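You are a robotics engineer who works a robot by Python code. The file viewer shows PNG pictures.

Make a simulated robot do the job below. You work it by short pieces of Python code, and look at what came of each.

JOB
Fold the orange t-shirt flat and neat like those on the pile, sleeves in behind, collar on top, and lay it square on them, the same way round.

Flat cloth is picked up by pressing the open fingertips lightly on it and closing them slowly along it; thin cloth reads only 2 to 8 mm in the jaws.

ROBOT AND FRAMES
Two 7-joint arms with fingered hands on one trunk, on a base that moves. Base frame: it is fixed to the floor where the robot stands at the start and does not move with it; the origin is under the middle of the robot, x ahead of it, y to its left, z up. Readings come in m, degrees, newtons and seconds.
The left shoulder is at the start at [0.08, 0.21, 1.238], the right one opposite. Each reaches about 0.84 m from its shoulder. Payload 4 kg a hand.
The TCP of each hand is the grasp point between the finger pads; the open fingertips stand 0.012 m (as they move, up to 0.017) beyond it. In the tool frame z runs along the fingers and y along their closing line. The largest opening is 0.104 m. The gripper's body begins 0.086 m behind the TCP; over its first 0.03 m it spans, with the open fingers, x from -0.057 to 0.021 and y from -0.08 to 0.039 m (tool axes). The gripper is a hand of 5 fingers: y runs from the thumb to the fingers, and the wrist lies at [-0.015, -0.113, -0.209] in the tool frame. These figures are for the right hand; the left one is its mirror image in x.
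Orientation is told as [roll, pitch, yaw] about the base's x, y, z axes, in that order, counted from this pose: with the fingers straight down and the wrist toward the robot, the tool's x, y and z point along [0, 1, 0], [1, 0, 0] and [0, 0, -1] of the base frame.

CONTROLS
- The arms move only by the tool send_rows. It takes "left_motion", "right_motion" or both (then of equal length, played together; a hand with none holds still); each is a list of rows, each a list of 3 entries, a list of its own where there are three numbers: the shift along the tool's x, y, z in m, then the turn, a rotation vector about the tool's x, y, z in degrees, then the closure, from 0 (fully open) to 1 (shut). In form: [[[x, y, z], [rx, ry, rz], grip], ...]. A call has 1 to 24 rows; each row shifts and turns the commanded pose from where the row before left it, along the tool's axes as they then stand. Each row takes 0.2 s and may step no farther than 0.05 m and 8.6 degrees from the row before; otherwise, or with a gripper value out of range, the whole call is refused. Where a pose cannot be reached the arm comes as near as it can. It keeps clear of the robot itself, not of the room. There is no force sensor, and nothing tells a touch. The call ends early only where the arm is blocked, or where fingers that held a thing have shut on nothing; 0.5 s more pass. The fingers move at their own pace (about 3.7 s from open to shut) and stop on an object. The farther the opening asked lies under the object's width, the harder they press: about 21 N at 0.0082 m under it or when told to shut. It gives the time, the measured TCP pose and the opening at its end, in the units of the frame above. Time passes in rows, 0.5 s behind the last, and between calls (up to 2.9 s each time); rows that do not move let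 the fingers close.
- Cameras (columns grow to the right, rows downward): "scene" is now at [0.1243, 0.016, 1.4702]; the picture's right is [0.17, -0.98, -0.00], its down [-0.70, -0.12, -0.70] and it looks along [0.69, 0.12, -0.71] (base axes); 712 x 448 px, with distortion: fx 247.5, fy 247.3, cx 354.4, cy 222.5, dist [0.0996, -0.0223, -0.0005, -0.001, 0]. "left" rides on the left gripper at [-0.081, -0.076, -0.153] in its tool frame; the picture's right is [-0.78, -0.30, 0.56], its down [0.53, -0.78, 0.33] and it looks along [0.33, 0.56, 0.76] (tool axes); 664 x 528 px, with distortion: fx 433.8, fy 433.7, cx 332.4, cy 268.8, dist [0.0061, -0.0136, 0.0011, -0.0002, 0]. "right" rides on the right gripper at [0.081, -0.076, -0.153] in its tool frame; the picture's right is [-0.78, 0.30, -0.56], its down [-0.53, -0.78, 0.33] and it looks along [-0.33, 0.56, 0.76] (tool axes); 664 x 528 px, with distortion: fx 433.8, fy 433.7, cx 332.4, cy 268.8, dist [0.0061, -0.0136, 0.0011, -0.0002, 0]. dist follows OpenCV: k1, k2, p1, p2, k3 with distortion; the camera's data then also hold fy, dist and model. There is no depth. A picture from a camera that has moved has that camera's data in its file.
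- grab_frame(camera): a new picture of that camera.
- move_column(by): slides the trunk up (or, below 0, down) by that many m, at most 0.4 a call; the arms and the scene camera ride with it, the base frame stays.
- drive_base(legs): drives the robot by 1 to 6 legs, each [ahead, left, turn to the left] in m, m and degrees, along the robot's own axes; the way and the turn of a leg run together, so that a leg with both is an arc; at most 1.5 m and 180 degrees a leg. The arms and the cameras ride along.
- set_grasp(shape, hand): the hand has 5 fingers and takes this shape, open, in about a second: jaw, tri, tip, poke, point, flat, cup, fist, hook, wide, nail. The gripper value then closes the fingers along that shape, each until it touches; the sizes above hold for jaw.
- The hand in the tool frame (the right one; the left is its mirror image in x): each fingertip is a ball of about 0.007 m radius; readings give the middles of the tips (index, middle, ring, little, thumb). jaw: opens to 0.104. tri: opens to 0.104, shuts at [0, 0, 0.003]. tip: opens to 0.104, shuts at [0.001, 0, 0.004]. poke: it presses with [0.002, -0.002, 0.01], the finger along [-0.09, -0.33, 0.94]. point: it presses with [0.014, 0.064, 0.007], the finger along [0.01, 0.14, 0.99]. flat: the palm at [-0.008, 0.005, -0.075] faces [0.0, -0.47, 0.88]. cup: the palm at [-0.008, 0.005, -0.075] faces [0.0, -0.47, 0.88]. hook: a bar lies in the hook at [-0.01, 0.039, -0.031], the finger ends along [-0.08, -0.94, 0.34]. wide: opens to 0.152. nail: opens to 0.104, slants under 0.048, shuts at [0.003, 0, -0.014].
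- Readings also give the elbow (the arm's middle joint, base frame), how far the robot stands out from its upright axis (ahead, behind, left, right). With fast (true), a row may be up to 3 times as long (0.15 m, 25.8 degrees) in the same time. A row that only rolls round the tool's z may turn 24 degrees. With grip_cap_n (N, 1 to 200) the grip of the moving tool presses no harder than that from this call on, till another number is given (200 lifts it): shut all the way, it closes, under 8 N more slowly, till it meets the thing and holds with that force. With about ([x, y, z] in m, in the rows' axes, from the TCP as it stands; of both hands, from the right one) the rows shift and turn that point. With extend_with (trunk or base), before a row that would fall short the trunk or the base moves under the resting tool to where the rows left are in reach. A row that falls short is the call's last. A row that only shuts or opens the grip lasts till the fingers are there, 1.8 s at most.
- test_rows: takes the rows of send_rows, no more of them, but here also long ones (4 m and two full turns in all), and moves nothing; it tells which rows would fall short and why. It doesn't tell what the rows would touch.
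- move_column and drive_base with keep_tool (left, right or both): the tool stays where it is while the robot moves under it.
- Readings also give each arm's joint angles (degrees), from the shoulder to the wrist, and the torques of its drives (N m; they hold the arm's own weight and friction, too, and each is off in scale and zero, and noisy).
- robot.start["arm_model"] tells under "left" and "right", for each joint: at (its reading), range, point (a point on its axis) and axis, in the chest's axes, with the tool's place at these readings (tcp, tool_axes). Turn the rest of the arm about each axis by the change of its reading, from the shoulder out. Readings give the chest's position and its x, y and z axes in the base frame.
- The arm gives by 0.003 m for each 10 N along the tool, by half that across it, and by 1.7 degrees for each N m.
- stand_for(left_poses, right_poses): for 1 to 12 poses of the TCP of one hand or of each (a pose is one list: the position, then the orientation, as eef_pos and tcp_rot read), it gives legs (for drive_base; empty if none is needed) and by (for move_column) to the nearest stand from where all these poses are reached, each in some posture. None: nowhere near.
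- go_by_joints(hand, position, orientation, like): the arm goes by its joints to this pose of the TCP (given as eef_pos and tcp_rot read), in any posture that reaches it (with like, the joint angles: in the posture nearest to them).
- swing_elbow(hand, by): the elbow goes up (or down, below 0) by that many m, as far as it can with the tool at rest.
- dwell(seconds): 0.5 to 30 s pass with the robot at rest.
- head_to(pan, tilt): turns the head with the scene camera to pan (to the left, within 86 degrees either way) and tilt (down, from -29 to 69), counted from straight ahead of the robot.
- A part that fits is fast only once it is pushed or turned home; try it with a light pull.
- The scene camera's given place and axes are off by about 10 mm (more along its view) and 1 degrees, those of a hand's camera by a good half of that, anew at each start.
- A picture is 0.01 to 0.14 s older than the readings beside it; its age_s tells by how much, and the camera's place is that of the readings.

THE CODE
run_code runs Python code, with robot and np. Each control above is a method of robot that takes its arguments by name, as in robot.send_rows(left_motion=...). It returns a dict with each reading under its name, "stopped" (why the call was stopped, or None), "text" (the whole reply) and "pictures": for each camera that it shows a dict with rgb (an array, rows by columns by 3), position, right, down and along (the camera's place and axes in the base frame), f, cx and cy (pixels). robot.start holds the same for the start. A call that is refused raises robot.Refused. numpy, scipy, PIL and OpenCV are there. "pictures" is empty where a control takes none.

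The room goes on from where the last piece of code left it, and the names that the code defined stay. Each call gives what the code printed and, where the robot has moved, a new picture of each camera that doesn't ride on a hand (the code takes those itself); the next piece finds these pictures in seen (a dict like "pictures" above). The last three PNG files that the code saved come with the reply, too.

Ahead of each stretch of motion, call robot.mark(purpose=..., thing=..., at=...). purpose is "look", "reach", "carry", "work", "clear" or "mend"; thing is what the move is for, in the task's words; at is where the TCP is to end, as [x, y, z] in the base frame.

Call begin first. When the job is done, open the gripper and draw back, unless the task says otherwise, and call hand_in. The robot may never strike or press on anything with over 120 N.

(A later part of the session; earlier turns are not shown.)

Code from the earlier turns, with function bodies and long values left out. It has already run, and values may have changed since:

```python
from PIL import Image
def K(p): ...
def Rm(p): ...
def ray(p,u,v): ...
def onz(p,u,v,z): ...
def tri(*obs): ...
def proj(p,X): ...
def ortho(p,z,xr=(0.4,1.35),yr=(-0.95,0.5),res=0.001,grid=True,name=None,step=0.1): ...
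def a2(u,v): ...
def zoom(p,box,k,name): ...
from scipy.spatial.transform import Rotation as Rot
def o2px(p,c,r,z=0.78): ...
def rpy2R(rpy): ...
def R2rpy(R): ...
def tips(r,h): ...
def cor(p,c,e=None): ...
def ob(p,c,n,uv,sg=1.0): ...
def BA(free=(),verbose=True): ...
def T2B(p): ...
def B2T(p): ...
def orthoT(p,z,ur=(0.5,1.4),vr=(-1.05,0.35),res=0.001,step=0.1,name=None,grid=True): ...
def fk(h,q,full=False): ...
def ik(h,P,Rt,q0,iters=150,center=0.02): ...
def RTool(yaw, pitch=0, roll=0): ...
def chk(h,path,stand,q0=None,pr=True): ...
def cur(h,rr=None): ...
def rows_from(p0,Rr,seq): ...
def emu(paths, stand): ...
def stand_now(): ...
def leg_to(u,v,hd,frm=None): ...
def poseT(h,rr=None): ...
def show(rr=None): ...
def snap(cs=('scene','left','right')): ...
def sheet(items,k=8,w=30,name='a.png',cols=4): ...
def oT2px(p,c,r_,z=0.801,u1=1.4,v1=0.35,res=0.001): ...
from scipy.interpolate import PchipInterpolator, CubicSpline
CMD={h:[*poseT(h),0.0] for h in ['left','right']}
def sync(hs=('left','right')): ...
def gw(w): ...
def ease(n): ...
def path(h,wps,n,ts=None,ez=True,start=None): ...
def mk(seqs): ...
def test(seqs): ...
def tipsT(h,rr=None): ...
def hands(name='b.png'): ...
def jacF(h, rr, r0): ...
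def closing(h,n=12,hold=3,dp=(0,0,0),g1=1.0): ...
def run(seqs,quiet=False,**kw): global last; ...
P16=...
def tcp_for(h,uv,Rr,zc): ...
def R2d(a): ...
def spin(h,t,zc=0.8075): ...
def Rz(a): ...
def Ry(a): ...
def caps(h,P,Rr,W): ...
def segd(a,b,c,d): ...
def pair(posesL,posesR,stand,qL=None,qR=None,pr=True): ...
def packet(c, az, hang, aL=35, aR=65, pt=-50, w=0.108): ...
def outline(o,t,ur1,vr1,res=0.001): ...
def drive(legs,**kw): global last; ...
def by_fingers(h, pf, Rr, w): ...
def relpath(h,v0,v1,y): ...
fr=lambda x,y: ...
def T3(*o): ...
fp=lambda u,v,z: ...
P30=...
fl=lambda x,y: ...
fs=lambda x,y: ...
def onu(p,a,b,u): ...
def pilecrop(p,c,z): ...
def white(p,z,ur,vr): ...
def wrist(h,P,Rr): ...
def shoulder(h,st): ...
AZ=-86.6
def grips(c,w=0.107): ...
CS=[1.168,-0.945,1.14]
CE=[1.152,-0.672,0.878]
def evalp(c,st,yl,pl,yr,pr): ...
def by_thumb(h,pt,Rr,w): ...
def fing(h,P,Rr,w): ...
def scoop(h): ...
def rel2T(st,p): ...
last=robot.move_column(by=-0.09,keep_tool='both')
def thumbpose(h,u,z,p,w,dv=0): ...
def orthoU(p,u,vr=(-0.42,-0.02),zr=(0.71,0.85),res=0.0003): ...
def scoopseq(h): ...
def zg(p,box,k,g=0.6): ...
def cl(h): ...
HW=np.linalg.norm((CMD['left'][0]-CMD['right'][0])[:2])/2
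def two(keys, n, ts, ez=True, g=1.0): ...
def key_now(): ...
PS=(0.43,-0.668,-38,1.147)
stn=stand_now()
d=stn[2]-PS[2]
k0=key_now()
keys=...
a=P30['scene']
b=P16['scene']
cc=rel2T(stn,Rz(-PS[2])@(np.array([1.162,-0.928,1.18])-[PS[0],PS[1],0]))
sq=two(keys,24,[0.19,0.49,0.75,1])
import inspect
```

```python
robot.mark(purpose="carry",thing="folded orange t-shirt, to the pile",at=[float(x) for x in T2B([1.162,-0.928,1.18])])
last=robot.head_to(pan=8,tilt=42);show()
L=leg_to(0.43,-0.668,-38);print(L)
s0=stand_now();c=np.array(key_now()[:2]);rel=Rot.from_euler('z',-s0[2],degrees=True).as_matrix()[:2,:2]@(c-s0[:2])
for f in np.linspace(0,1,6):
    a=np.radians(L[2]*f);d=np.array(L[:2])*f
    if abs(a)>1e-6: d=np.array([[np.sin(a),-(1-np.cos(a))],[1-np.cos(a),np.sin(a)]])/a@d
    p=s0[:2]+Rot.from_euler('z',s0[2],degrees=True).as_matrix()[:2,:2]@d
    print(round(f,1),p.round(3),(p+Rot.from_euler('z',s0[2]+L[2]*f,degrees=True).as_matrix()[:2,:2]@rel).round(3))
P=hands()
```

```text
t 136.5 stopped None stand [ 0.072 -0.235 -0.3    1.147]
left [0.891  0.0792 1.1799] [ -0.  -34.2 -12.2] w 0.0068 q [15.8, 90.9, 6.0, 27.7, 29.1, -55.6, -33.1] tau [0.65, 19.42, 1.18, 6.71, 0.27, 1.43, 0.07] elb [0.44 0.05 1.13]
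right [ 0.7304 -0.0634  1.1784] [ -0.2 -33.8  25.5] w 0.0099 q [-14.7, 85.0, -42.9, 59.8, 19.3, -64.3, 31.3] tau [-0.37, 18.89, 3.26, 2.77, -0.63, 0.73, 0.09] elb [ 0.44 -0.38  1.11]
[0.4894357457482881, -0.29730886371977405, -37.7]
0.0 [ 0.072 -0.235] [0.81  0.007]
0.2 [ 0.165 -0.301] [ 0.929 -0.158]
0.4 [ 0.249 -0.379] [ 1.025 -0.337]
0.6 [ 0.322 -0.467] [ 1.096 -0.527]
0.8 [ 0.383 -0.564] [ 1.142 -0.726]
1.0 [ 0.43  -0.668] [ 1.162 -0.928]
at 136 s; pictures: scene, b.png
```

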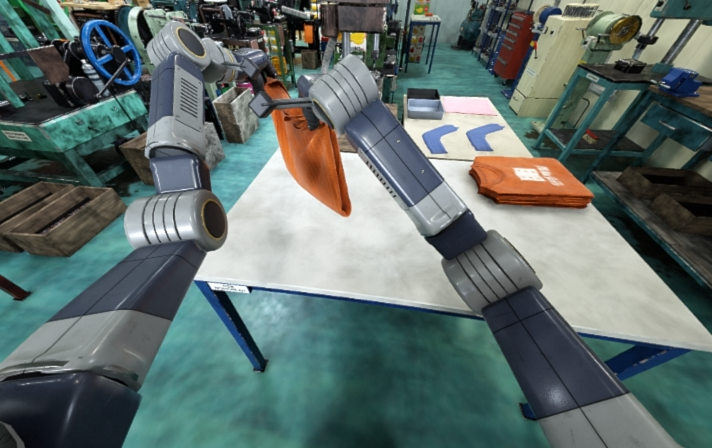

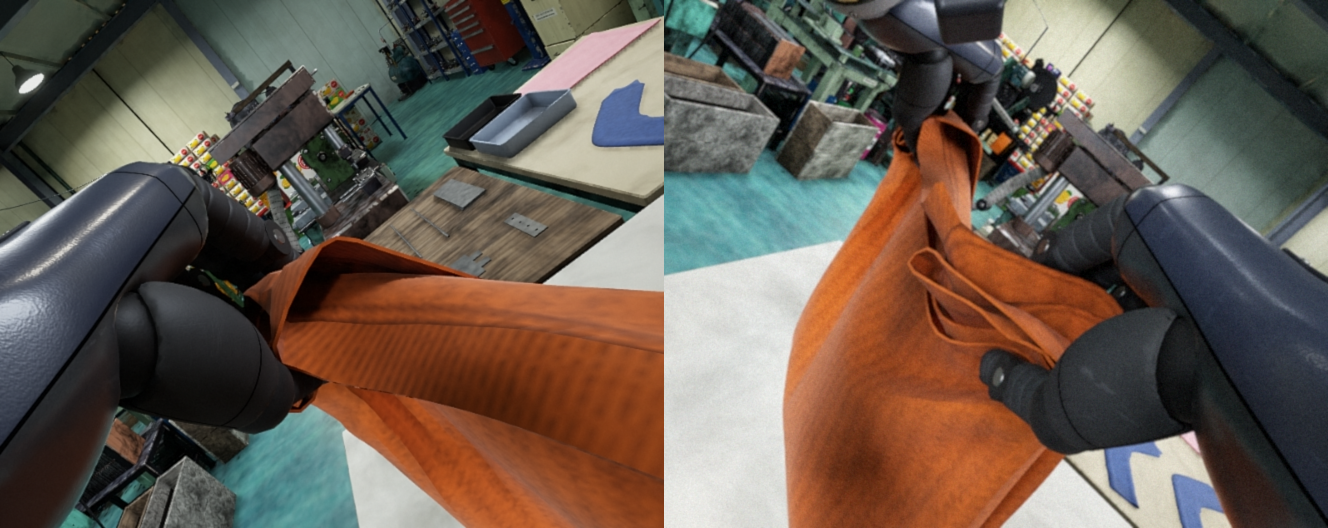

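```python
ps=cor(P['scene'],'scene')
zoom(ps,(240,70,400,240),6,'a.png')
for px in [(346,216),(335,213),(300,178),(290,168)]:
    o,d=ray(ps,*px);o=B2T(o);d=B2T(d)
    print(px,[ (o+d*(z-o[2])/d[2]).round(3) for z in (0.86,0.88,0.90,0.92,0.94)])
```

```text
(346, 216) [array([ 0.803, -0.126,  0.86 ]), array([ 0.78, -0.13,  0.88]), array([ 0.758, -0.134,  0.9  ]), array([ 0.736, -0.137,  0.92 ]), array([ 0.713, -0.141,  0.94 ])]
(335, 213) [array([ 0.812, -0.088,  0.86 ]), array([ 0.789, -0.093,  0.88 ]), array([ 0.766, -0.099,  0.9  ]), array([ 0.744, -0.104,  0.92 ]), array([ 0.721, -0.109,  0.94 ])]
(300, 178) [array([0.993, 0.083, 0.86 ]), array([0.963, 0.072, 0.88 ]), array([0.934, 0.06 , 0.9  ]), array([0.904, 0.048, 0.92 ]), array([0.875, 0.037, 0.94 ])]
(290, 168) [array([1.056, 0.143, 0.86 ]), array([1.024, 0.129, 0.88 ]), array([0.992, 0.116, 0.9  ]), array([0.96 , 0.102, 0.92 ]), array([0.928, 0.088, 0.94 ])]
at 136 s; pictures: a.png
```

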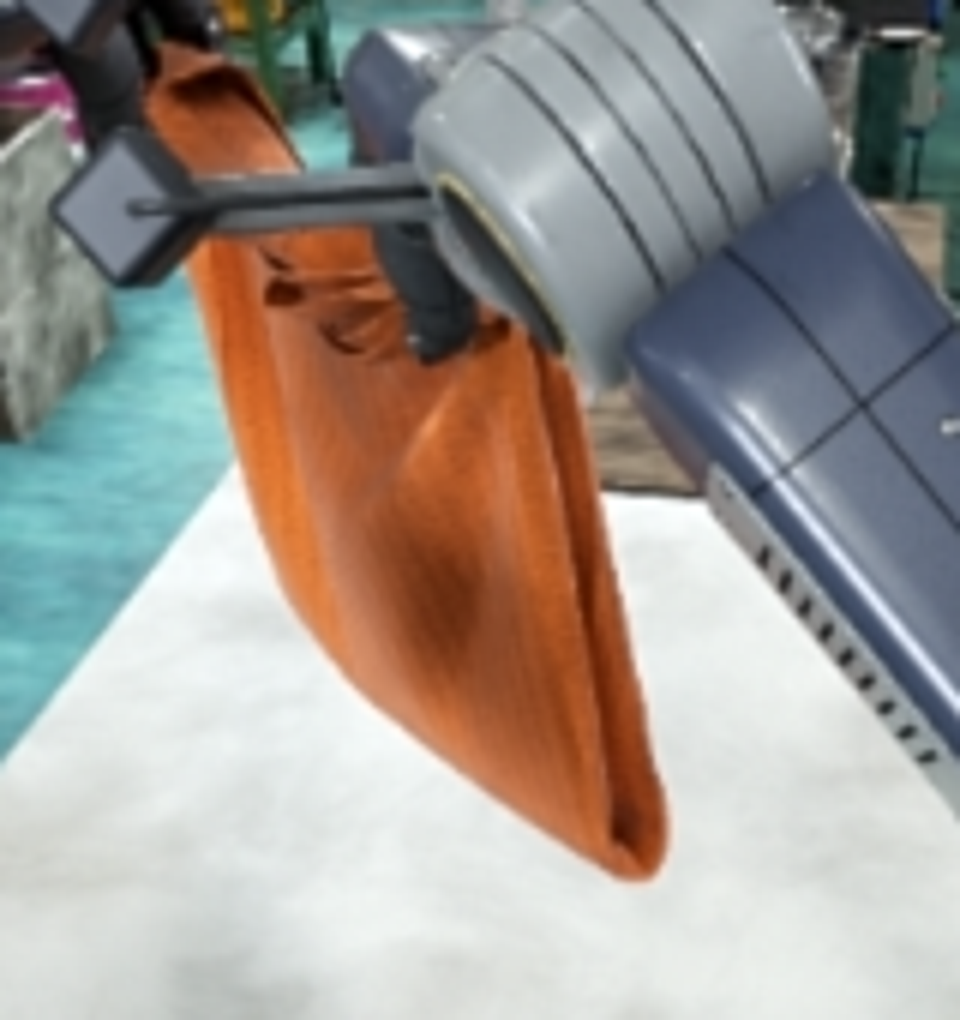

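```python
drive([leg_to(0.43,-0.668,-38)])
print(key_now())
P=hands()
```

```text
t 140.7 stopped None stand [  0.429  -0.666 -38.5     1.147]
left [ 1.2672 -0.9245  1.1802] [ -0.  -34.2 -50.1] w 0.0054 q [15.8, 90.9, 6.0, 27.7, 29.1, -55.6, -33.2] tau [0.58, 18.99, 1.22, 7.34, 0.29, 1.27, 0.1] elb [ 0.9  -0.67  1.13]
right [ 1.0529 -0.939   1.1783] [  0.1 -34.  -12.4] w 0.0097 q [-14.6, 84.7, -42.8, 60.0, 19.2, -64.0, 31.4] tau [-0.39, 18.67, 3.22, 3.18, -0.68, 0.61, 0.05] elb [ 0.63 -1.01  1.1 ]
[np.float64(1.1600623972619355), np.float64(-0.9317369945209275), np.float64(1.1792499999999997), np.float64(-86.14176399302472), np.float64(-50.100000000000016), np.float64(-34.19999999999999), np.float64(-12.400000000000002), np.float64(-34.0), np.float64(0.1074183527149807)]
at 142 s; pictures: scene, b.png
```

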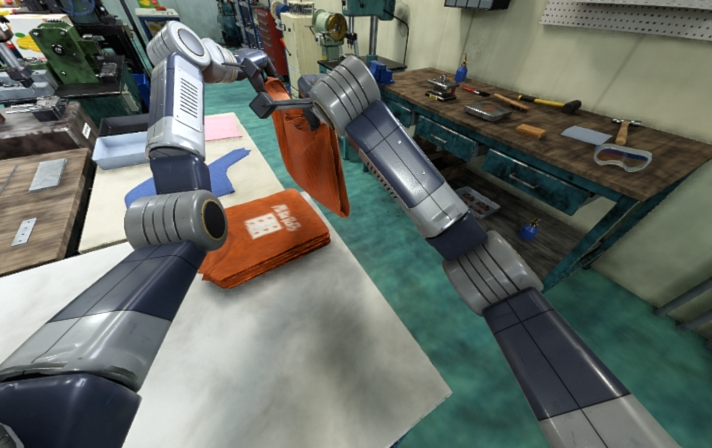

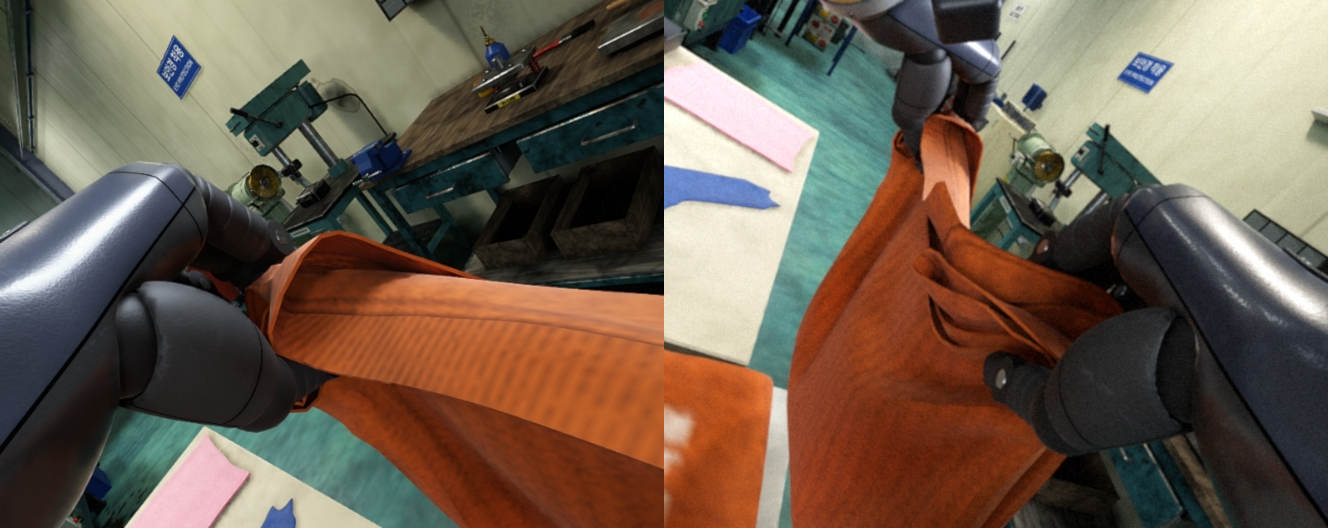

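```python
ps=cor(P['scene'],'scene');Ppile=ps
orthoT(ps,0.858,ur=(0.9,1.42),vr=(-1.05,-0.5),res=0.0006,step=0.05,name='a.png')
zoom(ps,(180,150,380,310),6,'c.png')
orthoT(ps,0.802,ur=(0.5,1.42),vr=(-1.1,-0.3),res=0.001,step=0.1,name='d.png')
```

```text
at 142 s; pictures: a.png, c.png, d.png
```

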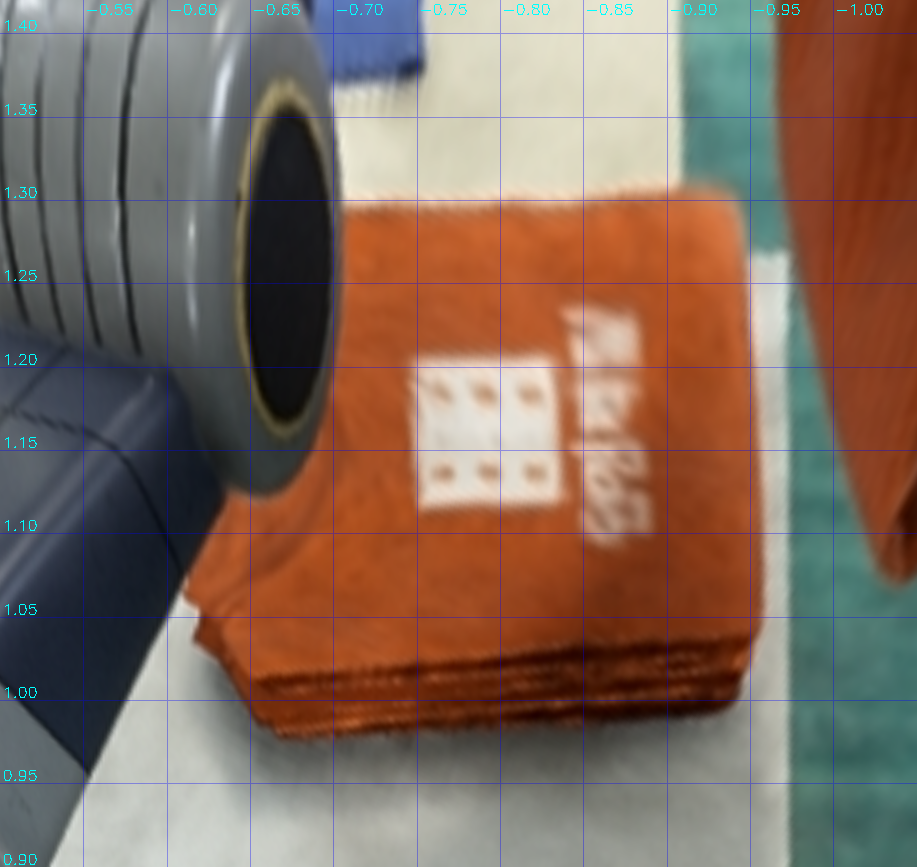

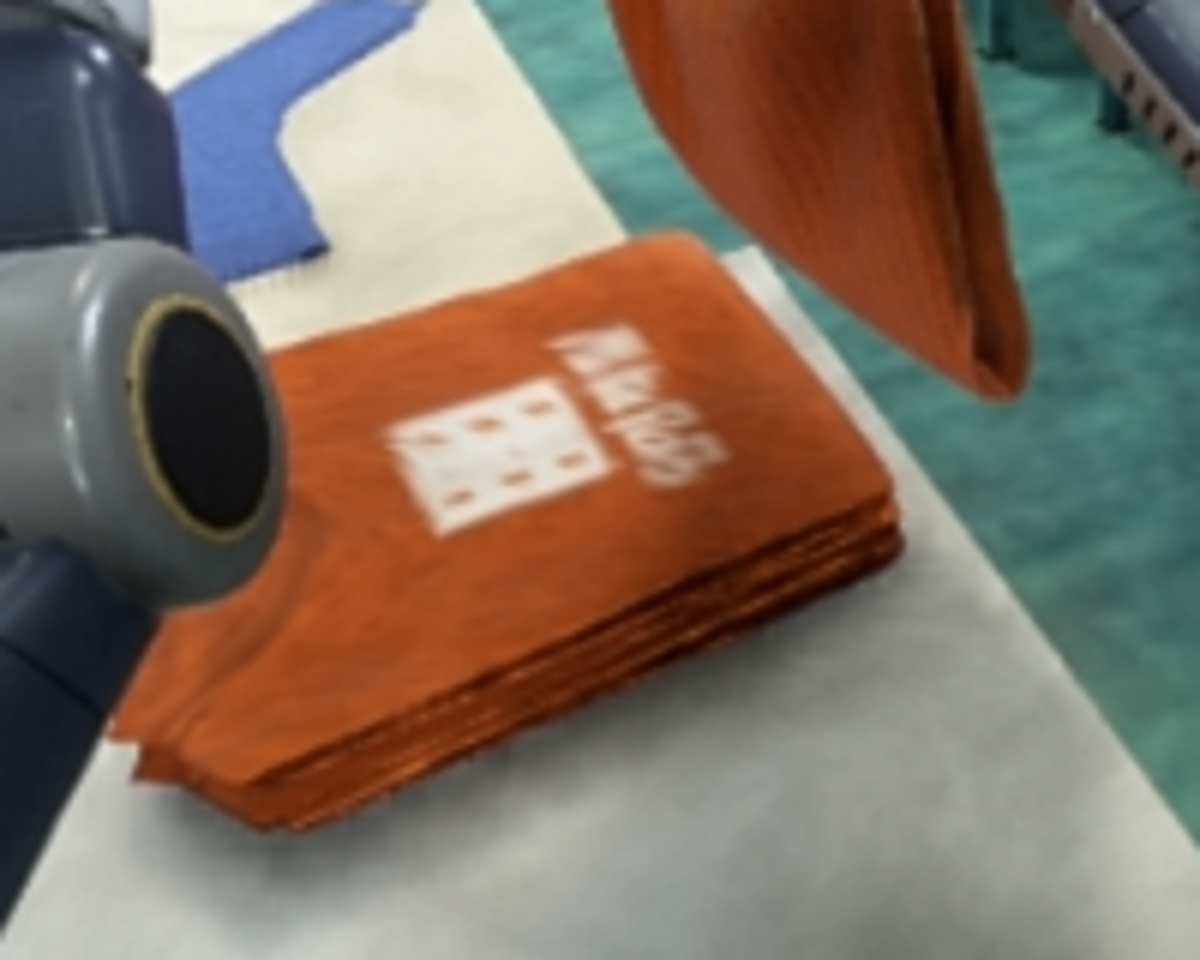

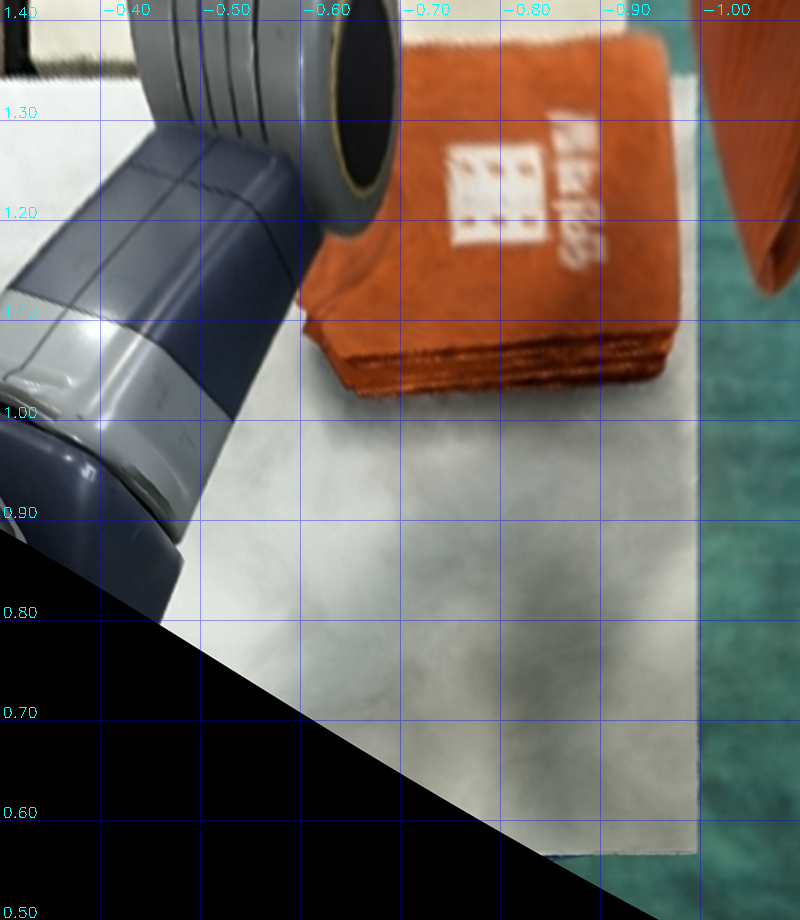

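```python
k0=key_now()
kT=[1.167,-0.884,1.128,-86.6,-50,-35,-11,-35,HW]
kM=[1.160,-0.782,1.005,-86.6,-50,-38,-7,-40,HW]
kN=[1.155,-0.700,0.905,-86.6,-50,-40,-4,-44,HW]
kE=[1.153,-0.675,0.880,-86.6,-50,-40,-3,-45,HW]
sq=two([k0,kT,kM,kN,kE],24,[0.18,0.55,0.88,1.0])
test(sq)
idx=[0,5,9,13,17,20,23]
st=stand_now()
r=pair([sq['left'][i][:2] for i in idx],[sq['right'][i][:2] for i in idx],tuple(st),np.array(last['left_joint angles']),np.array(last['right_joint angles']))
```

```text
left_motion 24 max step 0.0259 0.53
right_motion 24 max step 0.0259 1.13
every row is in reach

L [ 1.27 -0.92  1.18] e0.000 r0.577 [ 16.  91.   6.  25.  30. -54. -34.] ez 1.13 | R e0.000 r0.505 [-16.  84. -42.  58.  18. -63.  30.] ez 1.10 | gap 0.060 cam fing
L [ 1.27 -0.88  1.13] e0.000 r0.559 [ 20.  81.   8.  36.  33. -57. -39.] ez 1.08 | R e0.000 r0.497 [-19.  78. -45.  61.  12. -60.  36.] ez 1.07 | gap 0.059 cam fing
L [ 1.27 -0.82  1.06] e0.000 r0.533 [ 24.  68.  10.  48.  40. -59. -47.] ez 1.02 | R e0.000 r0.485 [-22.  69. -49.  65.   1. -56.  46.] ez 1.03 | gap 0.057 fore cam
L [ 1.27 -0.76  0.98] e0.000 r0.523 [ 29.  57.  14.  52.  49. -60. -60.] ez 0.97 | R e0.000 r0.491 [-28.  59. -53.  63. -16. -49.  60.] ez 0.98 | gap 0.024 fore cam
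L [ 1.26 -0.71  0.92] e0.000 r0.532 [ 34.  51.  16.  48.  57. -61. -73.] ez 0.95 | R e0.000 r0.515 [-35.  54. -53.  55. -32. -44.  75.] ez 0.96 | gap -0.021 upper cam
L [ 1.26 -0.68  0.89] e0.000 r0.540 [ 37.  50.  17.  45.  60. -62. -79.] ez 0.94 | R e0.000 r0.529 [-40.  53. -53.  49. -40. -42.  84.] ez 0.96 | gap -0.039 upper cam
L [ 1.26 -0.67  0.88] e0.000 r0.544 [ 39.  50.  17.  43.  62. -63. -81.] ez 0.94 | R e0.000 r0.536 [-42.  52. -52.  46. -44. -41.  87.] ez 0.95 | gap -0.044 upper cam
at 145 s; pictures: scene
```

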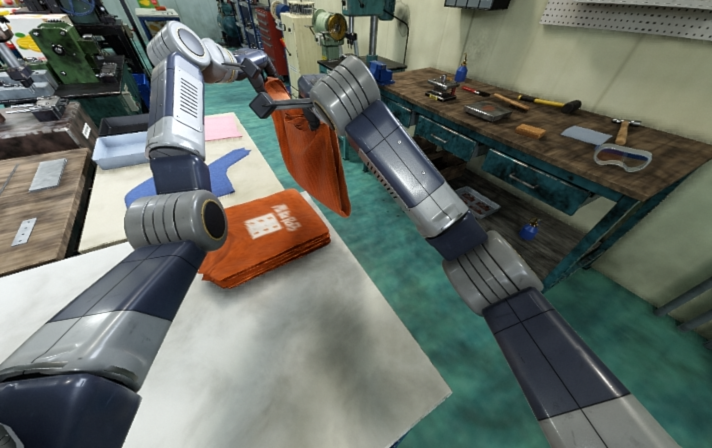

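```python
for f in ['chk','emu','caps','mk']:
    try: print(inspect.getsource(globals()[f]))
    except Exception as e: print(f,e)
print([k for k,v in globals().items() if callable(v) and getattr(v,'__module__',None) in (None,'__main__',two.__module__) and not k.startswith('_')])
for h in ['left','right']:
    print(h,[(j.get('range')) for j in robot.start['arm_model'][h]['joints']] if 'joints' in robot.start['arm_model'][h] else robot.start['arm_model'][h])
t=robot.test_rows(**mk(sq));print(t['text']);print(t.keys())
```

```text
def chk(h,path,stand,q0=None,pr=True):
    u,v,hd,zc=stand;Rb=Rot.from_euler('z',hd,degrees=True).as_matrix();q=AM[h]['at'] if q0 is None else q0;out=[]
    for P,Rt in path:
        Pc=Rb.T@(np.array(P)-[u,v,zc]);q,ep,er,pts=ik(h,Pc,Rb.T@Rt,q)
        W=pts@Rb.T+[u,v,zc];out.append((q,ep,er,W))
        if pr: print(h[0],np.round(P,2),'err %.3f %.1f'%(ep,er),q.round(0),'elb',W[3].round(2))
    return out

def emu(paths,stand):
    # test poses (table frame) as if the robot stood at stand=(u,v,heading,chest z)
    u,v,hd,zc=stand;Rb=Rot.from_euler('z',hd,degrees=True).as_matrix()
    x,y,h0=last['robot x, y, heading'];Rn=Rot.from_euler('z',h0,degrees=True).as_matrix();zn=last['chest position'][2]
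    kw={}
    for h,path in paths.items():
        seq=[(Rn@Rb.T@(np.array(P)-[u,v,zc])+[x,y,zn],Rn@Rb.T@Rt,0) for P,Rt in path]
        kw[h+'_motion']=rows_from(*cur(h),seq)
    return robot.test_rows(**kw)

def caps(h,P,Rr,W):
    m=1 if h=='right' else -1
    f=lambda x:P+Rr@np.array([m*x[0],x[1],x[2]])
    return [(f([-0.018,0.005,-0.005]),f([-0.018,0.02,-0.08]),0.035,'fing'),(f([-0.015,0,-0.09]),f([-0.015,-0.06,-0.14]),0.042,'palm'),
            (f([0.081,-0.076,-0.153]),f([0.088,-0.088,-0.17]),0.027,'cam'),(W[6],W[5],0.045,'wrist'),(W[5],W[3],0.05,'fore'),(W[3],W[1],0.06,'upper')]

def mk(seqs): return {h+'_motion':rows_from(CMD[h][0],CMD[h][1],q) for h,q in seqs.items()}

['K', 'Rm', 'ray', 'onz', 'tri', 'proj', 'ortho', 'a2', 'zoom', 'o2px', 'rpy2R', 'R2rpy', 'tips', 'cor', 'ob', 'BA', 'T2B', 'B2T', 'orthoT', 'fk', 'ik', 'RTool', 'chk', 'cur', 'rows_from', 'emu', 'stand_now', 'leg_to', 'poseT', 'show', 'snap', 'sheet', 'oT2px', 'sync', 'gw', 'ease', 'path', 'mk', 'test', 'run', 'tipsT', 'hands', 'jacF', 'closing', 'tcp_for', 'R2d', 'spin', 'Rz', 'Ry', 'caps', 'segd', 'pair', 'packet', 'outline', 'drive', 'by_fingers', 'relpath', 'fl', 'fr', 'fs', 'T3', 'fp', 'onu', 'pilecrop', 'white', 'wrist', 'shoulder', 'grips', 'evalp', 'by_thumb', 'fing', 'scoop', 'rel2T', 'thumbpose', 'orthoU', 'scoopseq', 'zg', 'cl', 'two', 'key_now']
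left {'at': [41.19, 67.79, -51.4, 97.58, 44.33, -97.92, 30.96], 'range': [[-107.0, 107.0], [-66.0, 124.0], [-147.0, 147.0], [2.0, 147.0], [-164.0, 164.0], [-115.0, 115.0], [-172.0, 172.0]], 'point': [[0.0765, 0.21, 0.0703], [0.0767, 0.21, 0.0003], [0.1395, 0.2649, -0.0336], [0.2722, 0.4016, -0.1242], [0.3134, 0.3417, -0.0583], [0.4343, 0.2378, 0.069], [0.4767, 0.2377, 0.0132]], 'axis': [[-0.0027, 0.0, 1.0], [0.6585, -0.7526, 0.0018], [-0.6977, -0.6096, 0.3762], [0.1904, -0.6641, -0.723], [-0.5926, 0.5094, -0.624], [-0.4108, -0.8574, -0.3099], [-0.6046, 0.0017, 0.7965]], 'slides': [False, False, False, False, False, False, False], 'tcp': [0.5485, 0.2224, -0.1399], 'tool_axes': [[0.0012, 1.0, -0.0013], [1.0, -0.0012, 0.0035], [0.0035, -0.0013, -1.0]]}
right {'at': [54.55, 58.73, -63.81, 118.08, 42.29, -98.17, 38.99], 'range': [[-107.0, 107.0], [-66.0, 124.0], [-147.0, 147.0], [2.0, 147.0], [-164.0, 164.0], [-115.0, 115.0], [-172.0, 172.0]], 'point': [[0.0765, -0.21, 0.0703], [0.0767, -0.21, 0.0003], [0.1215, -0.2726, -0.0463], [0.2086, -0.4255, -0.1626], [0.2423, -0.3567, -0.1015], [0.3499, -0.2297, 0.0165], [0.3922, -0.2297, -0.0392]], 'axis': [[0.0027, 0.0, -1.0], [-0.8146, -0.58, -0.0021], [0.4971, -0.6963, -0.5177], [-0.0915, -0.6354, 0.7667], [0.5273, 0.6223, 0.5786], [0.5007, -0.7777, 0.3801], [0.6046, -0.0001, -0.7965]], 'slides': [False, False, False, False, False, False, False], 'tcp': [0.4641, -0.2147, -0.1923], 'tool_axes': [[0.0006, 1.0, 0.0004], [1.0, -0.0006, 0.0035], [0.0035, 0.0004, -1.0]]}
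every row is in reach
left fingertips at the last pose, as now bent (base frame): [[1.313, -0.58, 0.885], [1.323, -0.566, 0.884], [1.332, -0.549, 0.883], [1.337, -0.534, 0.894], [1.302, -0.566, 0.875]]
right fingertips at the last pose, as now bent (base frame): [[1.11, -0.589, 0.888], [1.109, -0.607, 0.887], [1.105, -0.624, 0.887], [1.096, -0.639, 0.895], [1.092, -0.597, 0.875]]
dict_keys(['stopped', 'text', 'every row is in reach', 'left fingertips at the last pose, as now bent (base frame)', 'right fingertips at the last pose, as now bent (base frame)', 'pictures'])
at 145 s; pictures: scene
```

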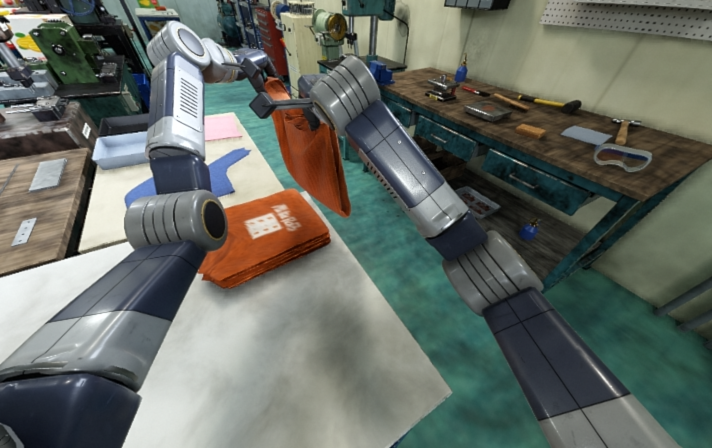

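```python
st=stand_now()
def gapLR(pl,pr,Wl,Wr):
    cl_=caps('left',np.array(pl[0]),pl[1],Wl);cr_=caps('right',np.array(pr[0]),pr[1],Wr)
    return min((segd(x[0],x[1],y[0],y[1])-x[2]-y[2],x[3],y[3]) for x in cl_ for y in cr_)
for i in (0,13,23):
    pl,pr=sq['left'][i],sq['right'][i]
    Wr=chk('right',[sq['right'][j][:2] for j in range(0,i+1)],tuple(st),np.array(last['right_joint angles']),False)[-1][3]
    print('row',i,'right elbow',Wr[3].round(2))
    for q3 in (30,10,-10,-30,-50,-70,-90,-110):
        q0=np.array([40,65,q3,45,45-q3*0.0,-65,-q3*0.8-50.]) if i else np.array([16,90,q3,27,29,-55,-33-q3*0.8])
        o=chk('left',[pl[:2]],tuple(st),q0,False)[0]
        print(q3,o[0].round(0),'e%.3f'%o[1],'elb',o[3][3].round(2),'gap %.3f %s %s'%gapLR(pl,pr,o[3],Wr))
```

```text
row 0 right elbow [ 0.63 -1.01  1.1 ]
30 [ 13.  92.  21.  25.  17. -55. -38.] e0.000 elb [ 0.89 -0.69  1.14] gap 0.060 cam fing
10 [ 16.  91.   9.  25.  27. -54. -35.] e0.000 elb [ 0.9  -0.67  1.13] gap 0.060 cam fing
-10 [ 18.  91.  -3.  25.  38. -53. -32.] e0.000 elb [ 0.9  -0.65  1.13] gap 0.060 cam fing
-30 [ 21.  91. -16.  25.  49. -51. -30.] e0.000 elb [ 0.91 -0.63  1.14] gap 0.060 cam fing
-50 [ 24.  92. -28.  25.  60. -49. -28.] e0.000 elb [ 0.91 -0.62  1.14] gap 0.060 cam fing
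-70 [ 26.  94. -41.  25.  72. -46. -26.] e0.000 elb [ 0.92 -0.6   1.15] gap 0.060 cam fing
-90 [ 28.  96. -54.  25.  85. -43. -25.] e0.000 elb [ 0.92 -0.59  1.17] gap 0.060 cam fing
-110 [ 30. 100. -72.  25. 103. -39. -26.] e0.000 elb [ 0.92 -0.57  1.19] gap 0.060 cam fing
row 13 right elbow [ 0.6  -0.93  0.97]
30 [ 24.  58.  25.  52.  42. -63. -63.] e0.000 elb [ 0.86 -0.62  0.97] gap 0.005 fore cam
10 [ 30.  57.  11.  52.  51. -60. -59.] e0.000 elb [ 0.86 -0.59  0.97] gap 0.028 fore cam
-10 [ 36.  56.  -3.  52.  60. -55. -56.] e0.000 elb [ 0.86 -0.56  0.96] gap 0.048 fore cam
-30 [ 43.  57. -18.  52.  69. -51. -53.] e0.000 elb [ 0.86 -0.53  0.97] gap 0.062 cam fing
-50 [ 48.  59. -31.  52.  79. -45. -51.] e0.000 elb [ 0.86 -0.5   0.98] gap 0.062 cam fing
-70 [ 53.  63. -45.  52.  89. -40. -50.] e0.000 elb [ 0.87 -0.47  1.  ] gap 0.062 cam fing
-90 [ 57.  67. -59.  52. 102. -34. -51.] e0.000 elb [ 0.87 -0.45  1.02] gap 0.062 cam fing
-110 [ 59.  71. -67.  52. 112. -31. -53.] e0.000 elb [ 0.88 -0.43  1.04] gap 0.062 cam fing
row 23 right elbow [ 0.58 -0.87  0.94]
30 [ 34.  51.  30.  43.  52. -66. -84.] e0.000 elb [ 0.84 -0.58  0.95] gap -0.059 upper cam
10 [ 39.  50.  16.  43.  62. -63. -81.] e0.000 elb [ 0.84 -0.55  0.94] gap -0.043 upper cam
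-10 [ 45.  49.   2.  43.  72. -59. -79.] e0.000 elb [ 0.83 -0.53  0.94] gap -0.021 upper cam
-30 [ 50.  49. -13.  43.  82. -55. -78.] e0.000 elb [ 0.83 -0.5   0.94] gap 0.003 upper cam
-50 [ 55.  51. -27.  43.  93. -51. -78.] e0.000 elb [ 0.83 -0.48  0.94] gap 0.026 upper cam
-70 [ 60.  53. -40.  43. 104. -46. -79.] e0.000 elb [ 0.83 -0.45  0.96] gap 0.048 upper cam
-90 [ 62.  55. -49.  43. 112. -44. -80.] e0.000 elb [ 0.83 -0.44  0.97] gap 0.062 fore cam
-110 [  66.   78. -112.   43.   20.   34.   67.] e0.000 elb [ 0.87 -0.4   1.09] gap 0.063 cam fing
at 145 s; pictures: none, as the robot has not moved
```

```python
for yR,yL in [(-3,-50),(-15,-50),(-30,-50),(-45,-50),(-60,-50),(-30,-30)]:
    kE2=list(kE);kE2[6]=yR;kE2[4]=yL;kN2=list(kN);kN2[6]=yR;kN2[4]=yL
    s2=two([k0,kT,kM,kN2,kE2],24,[0.18,0.55,0.88,1.0])
    t=robot.test_rows(**mk(s2));print(yR,yL,t['text'].split('left fingertips')[0])
print(robot.grab_frame(camera='left')['text'][:600])
```

```text
-3 -50 every row is in reach

-15 -50 every row is in reach

-30 -50 every row is in reach

-45 -50 right hand would fall short: row 18, 19, 20, 21, 22, 23, 24 (row 18: joint 4 at its end (1 is at the shoulder); short by 0.008 m and 3.0 degrees; no clear posture reaches the last pose from here; it does with the base 0.141 m ahead and 0.141 to the left; with extend_with the robot looks for a place from which the rows are in reach)

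-60 -50 right hand would fall short: row 17, 18, 19, 20, 21, 22, 23, 24 (row 17: joint 4 at its end (1 is at the shoulder); short by 0.011 m and 6.0 degrees; no clear posture reaches the last pose from here; it does with the base 0.141 m ahead and 0.141 to the left; with extend_with the robot looks for a place from which the rows are in reach)

-30 -30 every row is in reach

taken
at 145 s; pictures: scene
```

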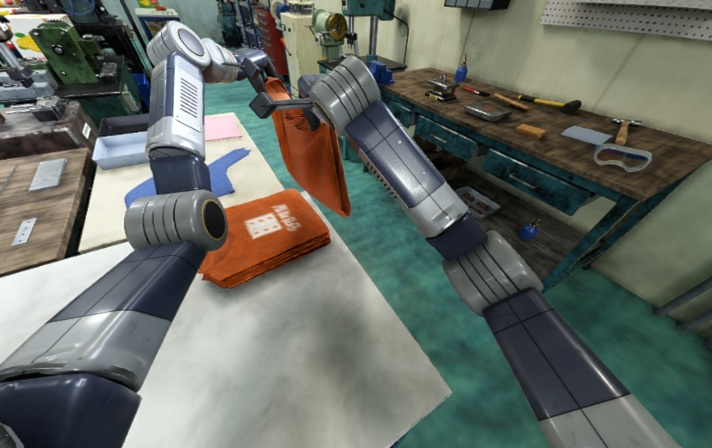

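```python
for hw in (0.07,0.05,0.02,0.0):
    kE2=list(kE);kE2[8]=hw
    s2=two([k0,kT,kM,kN,kE2],24,[0.18,0.45,0.7,1.0])
    t=robot.test_rows(**mk(s2));print(hw,t['text'].split('left fingertips')[0])
for yR,yL in [(-30,-20),(-30,-10),(-20,0),(-3,-20),(-3,0)]:
    kE2=list(kE);kE2[6]=yR;kE2[4]=yL;kN2=list(kN);kN2[6]=yR;kN2[4]=yL
    s2=two([k0,kT,kM,kN2,kE2],24,[0.18,0.55,0.88,1.0])
    t=robot.test_rows(**mk(s2));print(yR,yL,t['text'].split('left fingertips')[0])
    r=pair([s2['left'][i][:2] for i in idx],[s2['right'][i][:2] for i in idx],tuple(st),np.array(last['left_joint angles']),np.array(last['right_joint angles']),pr=False);print(np.round(r[0][-1],3))
```

```text
0.07 every row is in reach

0.05 every row is in reach

0.02 right hand would fall short: row 23, 24 (row 23: joint 4 at its end (1 is at the shoulder); short by 0.009 m and 0.0 degrees; the last pose is in reach with the trunk moved by -0.05 m; with extend_with the robot looks for a place from which the rows are in reach)

0.0 right hand would fall short: row 22, 23, 24 (row 22: joint 4 at its end (1 is at the shoulder); short by 0.016 m and 0.0 degrees; no clear posture reaches the last pose from here; it does with the base 0.071 m ahead and 0.071 to the left; with extend_with the robot looks for a place from which the rows are in reach)

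-30 -20 every row is in reach

[ 0.     0.01  -0.065  0.474  0.598]
-30 -10 every row is in reach

[ 0.     0.01  -0.081  0.466  0.598]
-20 0 every row is in reach

[ 0.     0.    -0.087  0.468  0.571]
-3 -20 every row is in reach

[ 0.     0.    -0.061  0.474  0.536]
-3 0 left hand would fall short: row 18, 19 (row 18: the arm would meet the other arm; short by 0.014 m and 6.0 degrees; another posture of the arm reaches the last pose; with extend_with the robot looks for a place from which the rows are in reach)
right hand would fall short: row 18, 19 (row 18: the arm would meet the other arm; short by 0.009 m and 0.0 degrees; another posture of the arm reaches the last pose; with extend_with the robot looks for a place from which the rows are in reach)

[ 0.     0.    -0.058  0.468  0.536]
at 145 s; pictures: scene
```

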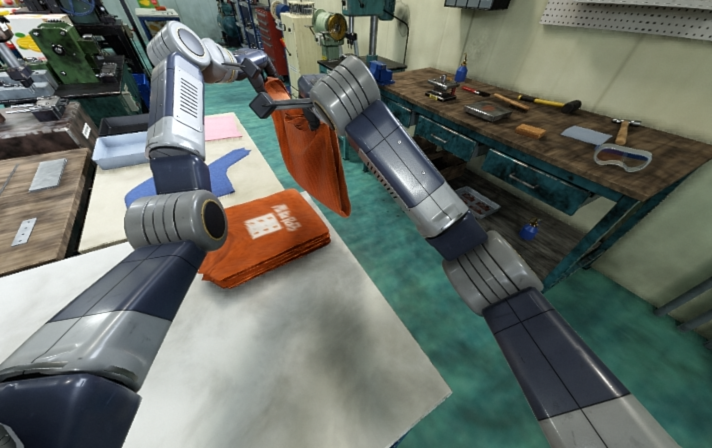

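```python
robot.mark(purpose="carry",thing="folded orange t-shirt, laid square on the pile",at=[float(x) for x in T2B([1.153,-0.675,0.88])])
k0=key_now()
kT=[1.168,-0.886,1.129,-86.6,-50,-35,-11,-35,HW]
kM=[1.162,-0.800,1.025,-86.6,-50,-37.5,-7.5,-39.5,HW]
sq=two([k0,kT,kM],14,[0.33,1.0])
if test(sq): run(sq)
def gapnow():
    st=stand_now();Rb=Rz(st[2]);o=np.array([st[0],st[1],st[3]]);W={}
    for h in ('left','right'): W[h]=fk(h,np.array(last[h+'_joint angles']),True)[2]@Rb.T+o
    return gapLR(poseT('left'),poseT('right'),W['left'],W['right'])
print(gapnow())
P=hands();ps=cor(P['scene'],'scene')
zoom(ps,(170,100,390,310),5,'c.png')
orthoT(ps,0.868,ur=(0.9,1.42),vr=(-1.05,-0.5),res=0.0006,step=0.05,name='a.png')
```

```text
left_motion 14 max step 0.0206 0.36
right_motion 14 max step 0.0206 0.82
every row is in reach

t 149.2 stopped None stand [  0.429  -0.666 -38.5     1.147]
left [ 1.2685 -0.7947  1.0253] [ -0.  -37.7 -50.1] w 0.0053 q [25.1, 61.9, 13.7, 52.5, 42.8, -61.2, -52.2] tau [0.4, 17.82, 0.4, 6.77, 0.59, 1.1, 0.04] elb [ 0.87 -0.62  0.99]
right [ 1.054  -0.8079  1.025 ] [  0.4 -39.4  -7.8] w 0.0096 q [-22.9, 64.1, -52.7, 67.0, -6.5, -53.5, 53.6] tau [-0.48, 16.68, 3.35, 3.71, -0.82, 0.48, 0.06] elb [ 0.61 -0.97  1.  ]
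left meas-cmd mm [-1.  -1.1  0.3] deg [-0.2 -0.1 -0.1] w 0.0053
right meas-cmd mm [-0.6 -1.5 -0. ] deg [ 0.3  0.1 -0. ] w 0.0096
(np.float64(0.04272880962068368), 'fore', 'cam')
at 149 s; pictures: scene, b.png, c.png, a.png
```

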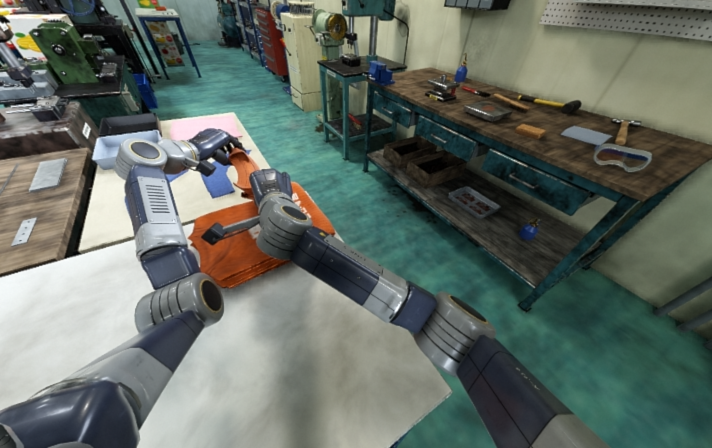

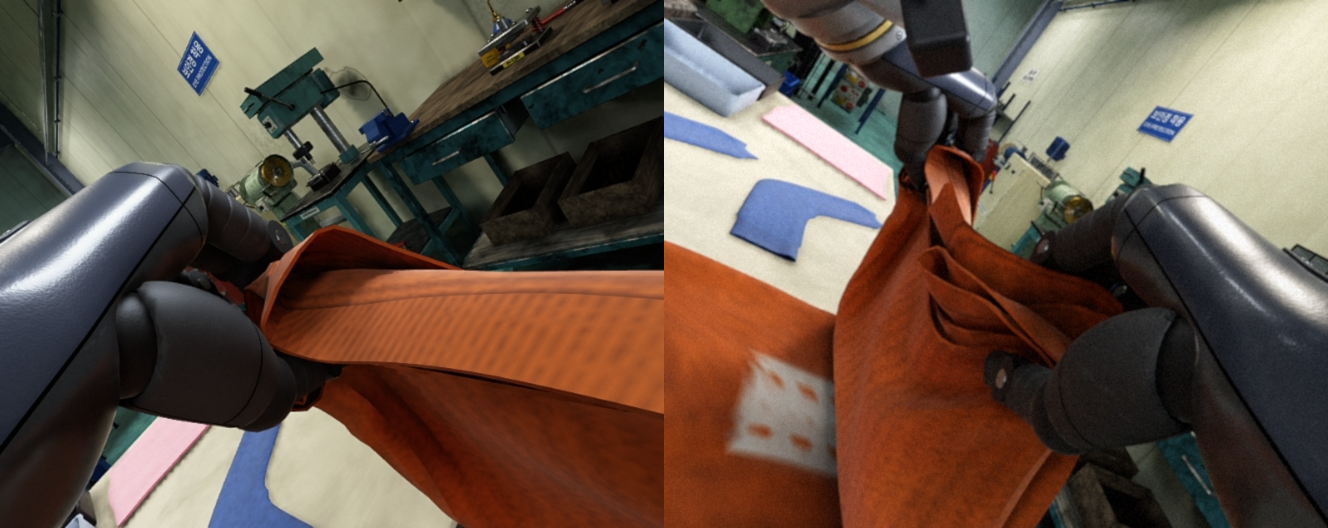

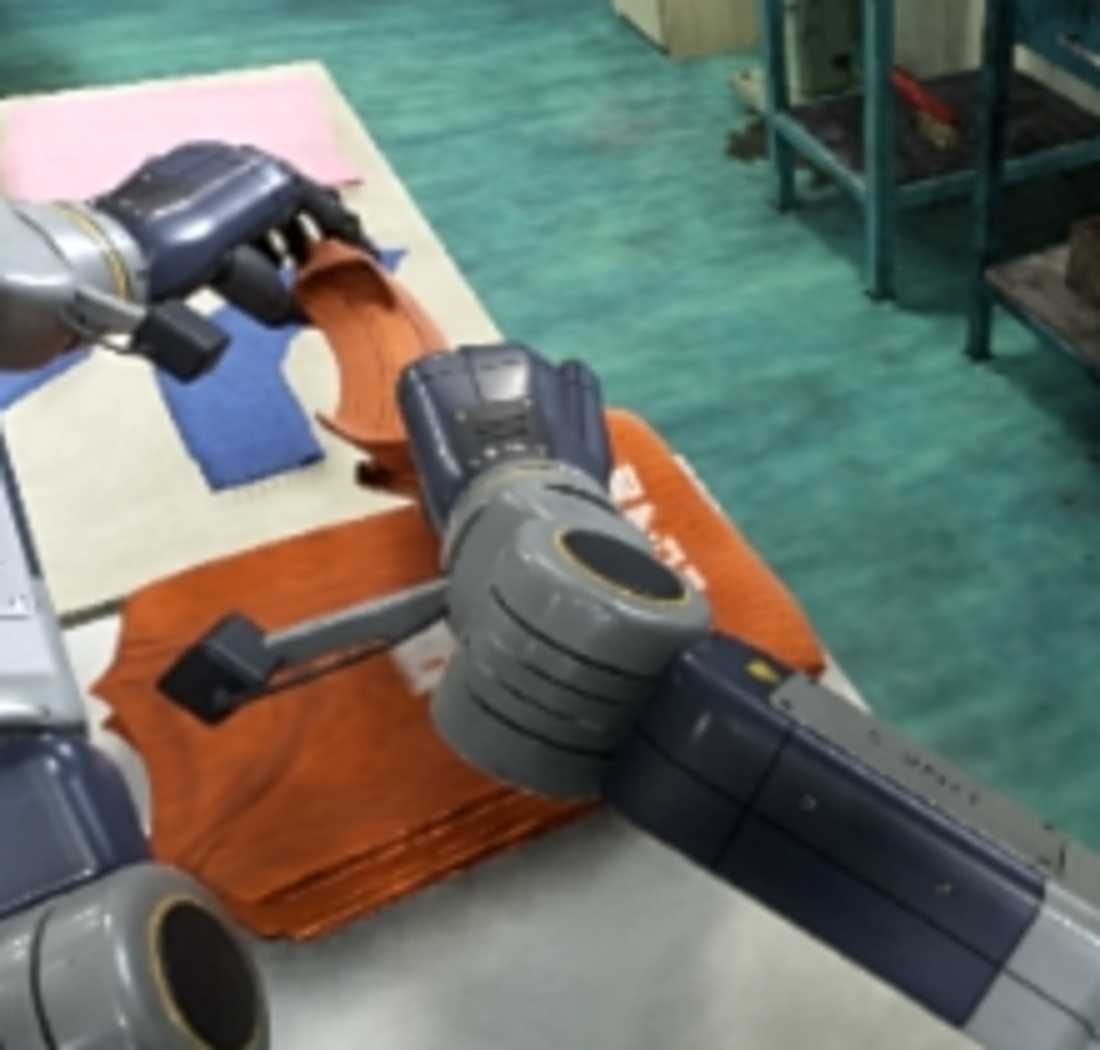

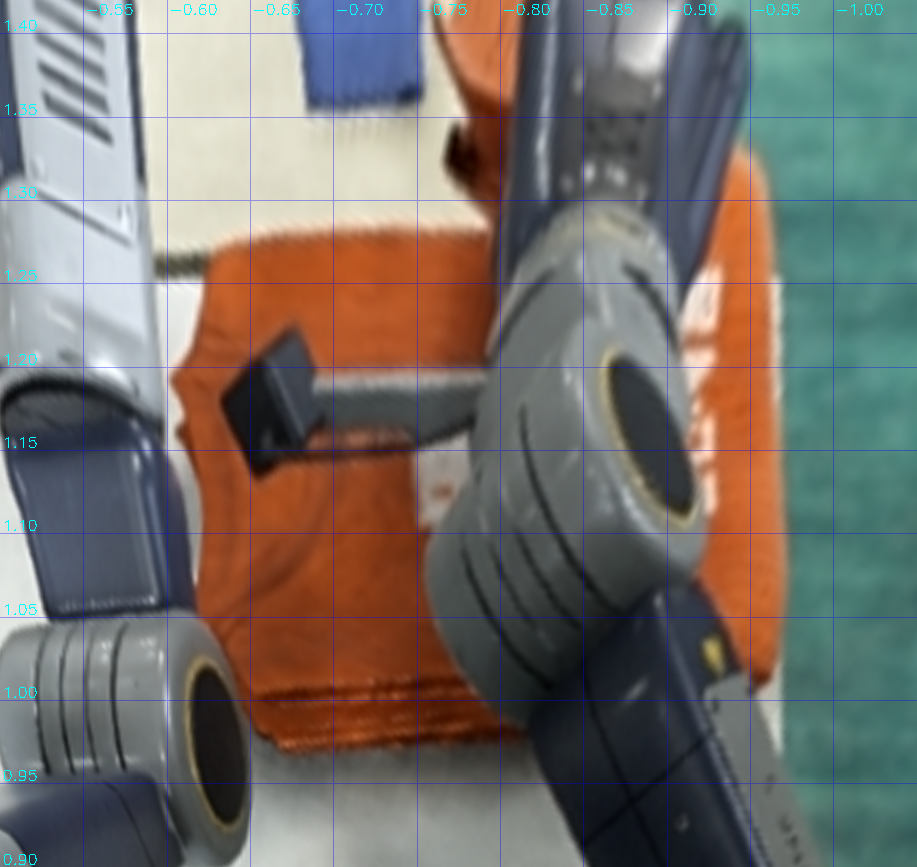

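```python
pR,RR=poseT('right');camR=pR+RR@np.array([0.081,-0.076,-0.153]);print(camR)
for off in (0.10,0.06,0.04,0.03,0.02,0.0,-0.02):
    tgt=camR+np.array([0,off,0.0]);RL=RTool(-80,-60)
    s2=[(np.array([1.2,-0.55,1.15]),RTool(-60,-50),1.0),(camR+np.array([0.02,0.16,0.03]),RL,1.0),(tgt,RL,1.0)]
    t=robot.test_rows(**mk({'left':s2}));print(off,t['text'].split('left fingertips')[0])
```

```text
[ 0.91009459 -0.70754321  1.0954228 ]
0.1 every row is in reach

0.06 every row is in reach

0.04 every row is in reach

0.03 every row is in reach

0.02 every row is in reach

0.0 every row is in reach

-0.02 every row is in reach
at 149 s; pictures: scene
```

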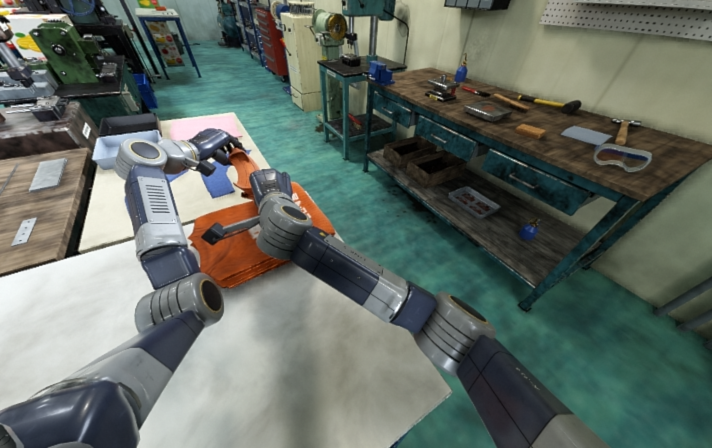

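```python
k0=key_now()
kN=[1.155,-0.705,0.910,-86.6,-50,-40,-4,-44,HW]
kE=[1.153,-0.675,0.880,-86.6,-50,-40,-3,-45,HW]
sq=two([k0,kN,kE],12,[0.75,1.0])
st=stand_now()
for tgt in [(0.429,-0.666,-38.5),(0.429,-0.58,-38.5),(0.429,-0.53,-38.5),(0.429,-0.666,-25),(0.429,-0.6,-25),(0.429,-0.55,-30),(0.429,-0.53,-25),(0.429,-0.50,-30),(0.429,-0.48,-38)]:
    qL,qR=np.array(last['left_joint angles']),np.array(last['right_joint angles'])
    for f in np.linspace(0,1,6):
        s=tuple(st[:3]+f*(np.array(tgt)-st[:3]))+(st[3],)
        r0,qL,qR=pair([CMD['left'][:2]],[CMD['right'][:2]],s,qL,qR,pr=False)
    r,qL2,qR2=pair([x[:2] for x in sq['left']],[x[:2] for x in sq['right']],s,qL,qR,pr=False)
    print(tgt,np.round(r0[0],3),np.round(r[-1],3),qL2.round(0),qR2.round(0))
```

```text
(0.429, -0.666, -38.5) [0.    0.    0.047 0.526 0.484] [ 0.     0.    -0.035  0.544  0.536] [ 41.  49.  11.  43.  66. -61. -80.] [-44.  51. -46.  46. -47. -40.  85.]
(0.429, -0.58, -38.5) [0.    0.    0.062 0.544 0.477] [0.    0.    0.006 0.541 0.512] [ 30.  49.  14.  44.  61. -53. -77.] [-32.  44. -43.  56. -44. -32.  74.]
(0.429, -0.53, -38.5) [0.    0.    0.062 0.56  0.479] [0.    0.    0.032 0.546 0.503] [ 25.  50.  14.  42.  60. -48. -76.] [-26.  42. -39.  59. -39. -26.  65.]
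(0.429, -0.666, -25) [0.    0.    0.048 0.565 0.436] [ 0.     0.    -0.007  0.572  0.497] [ 23.  58.  15.  29.  65. -55. -86.] [-28.  42. -46.  61. -47. -46.  79.]
(0.429, -0.6, -25) [0.    0.    0.062 0.581 0.426] [0.    0.    0.024 0.573 0.474] [ 16.  58.  17.  28.  63. -49. -85.] [-17.  37. -46.  68. -44. -40.  71.]
(0.429, -0.55, -30) [0.    0.    0.062 0.581 0.445] [0.    0.    0.038 0.565 0.479] [ 16.  56.  16.  33.  61. -46. -81.] [-17.  37. -43.  67. -40. -32.  66.]
(0.429, -0.53, -25) [0.032 0.    0.062 0.598 0.427] [0.    0.    0.06  0.583 0.458] [  9.  62.  20.  21.  61. -41. -87.] [ -7.  33. -44.  73. -38. -31.  60.]
(0.429, -0.5, -30) [0.012 0.    0.062 0.598 0.451] [0.    0.    0.063 0.574 0.472] [ 12.  59.  17.  27.  61. -40. -82.] [-11.  35. -41.  69. -33. -26.  56.]
(0.429, -0.48, -38) [0.    0.    0.062 0.582 0.485] [0.    0.    0.059 0.556 0.498] [ 19.  53.  15.  37.  59. -42. -76.] [-20.  40. -36.  60. -30. -20.  53.]
at 149 s; pictures: none, as the robot has not moved
```

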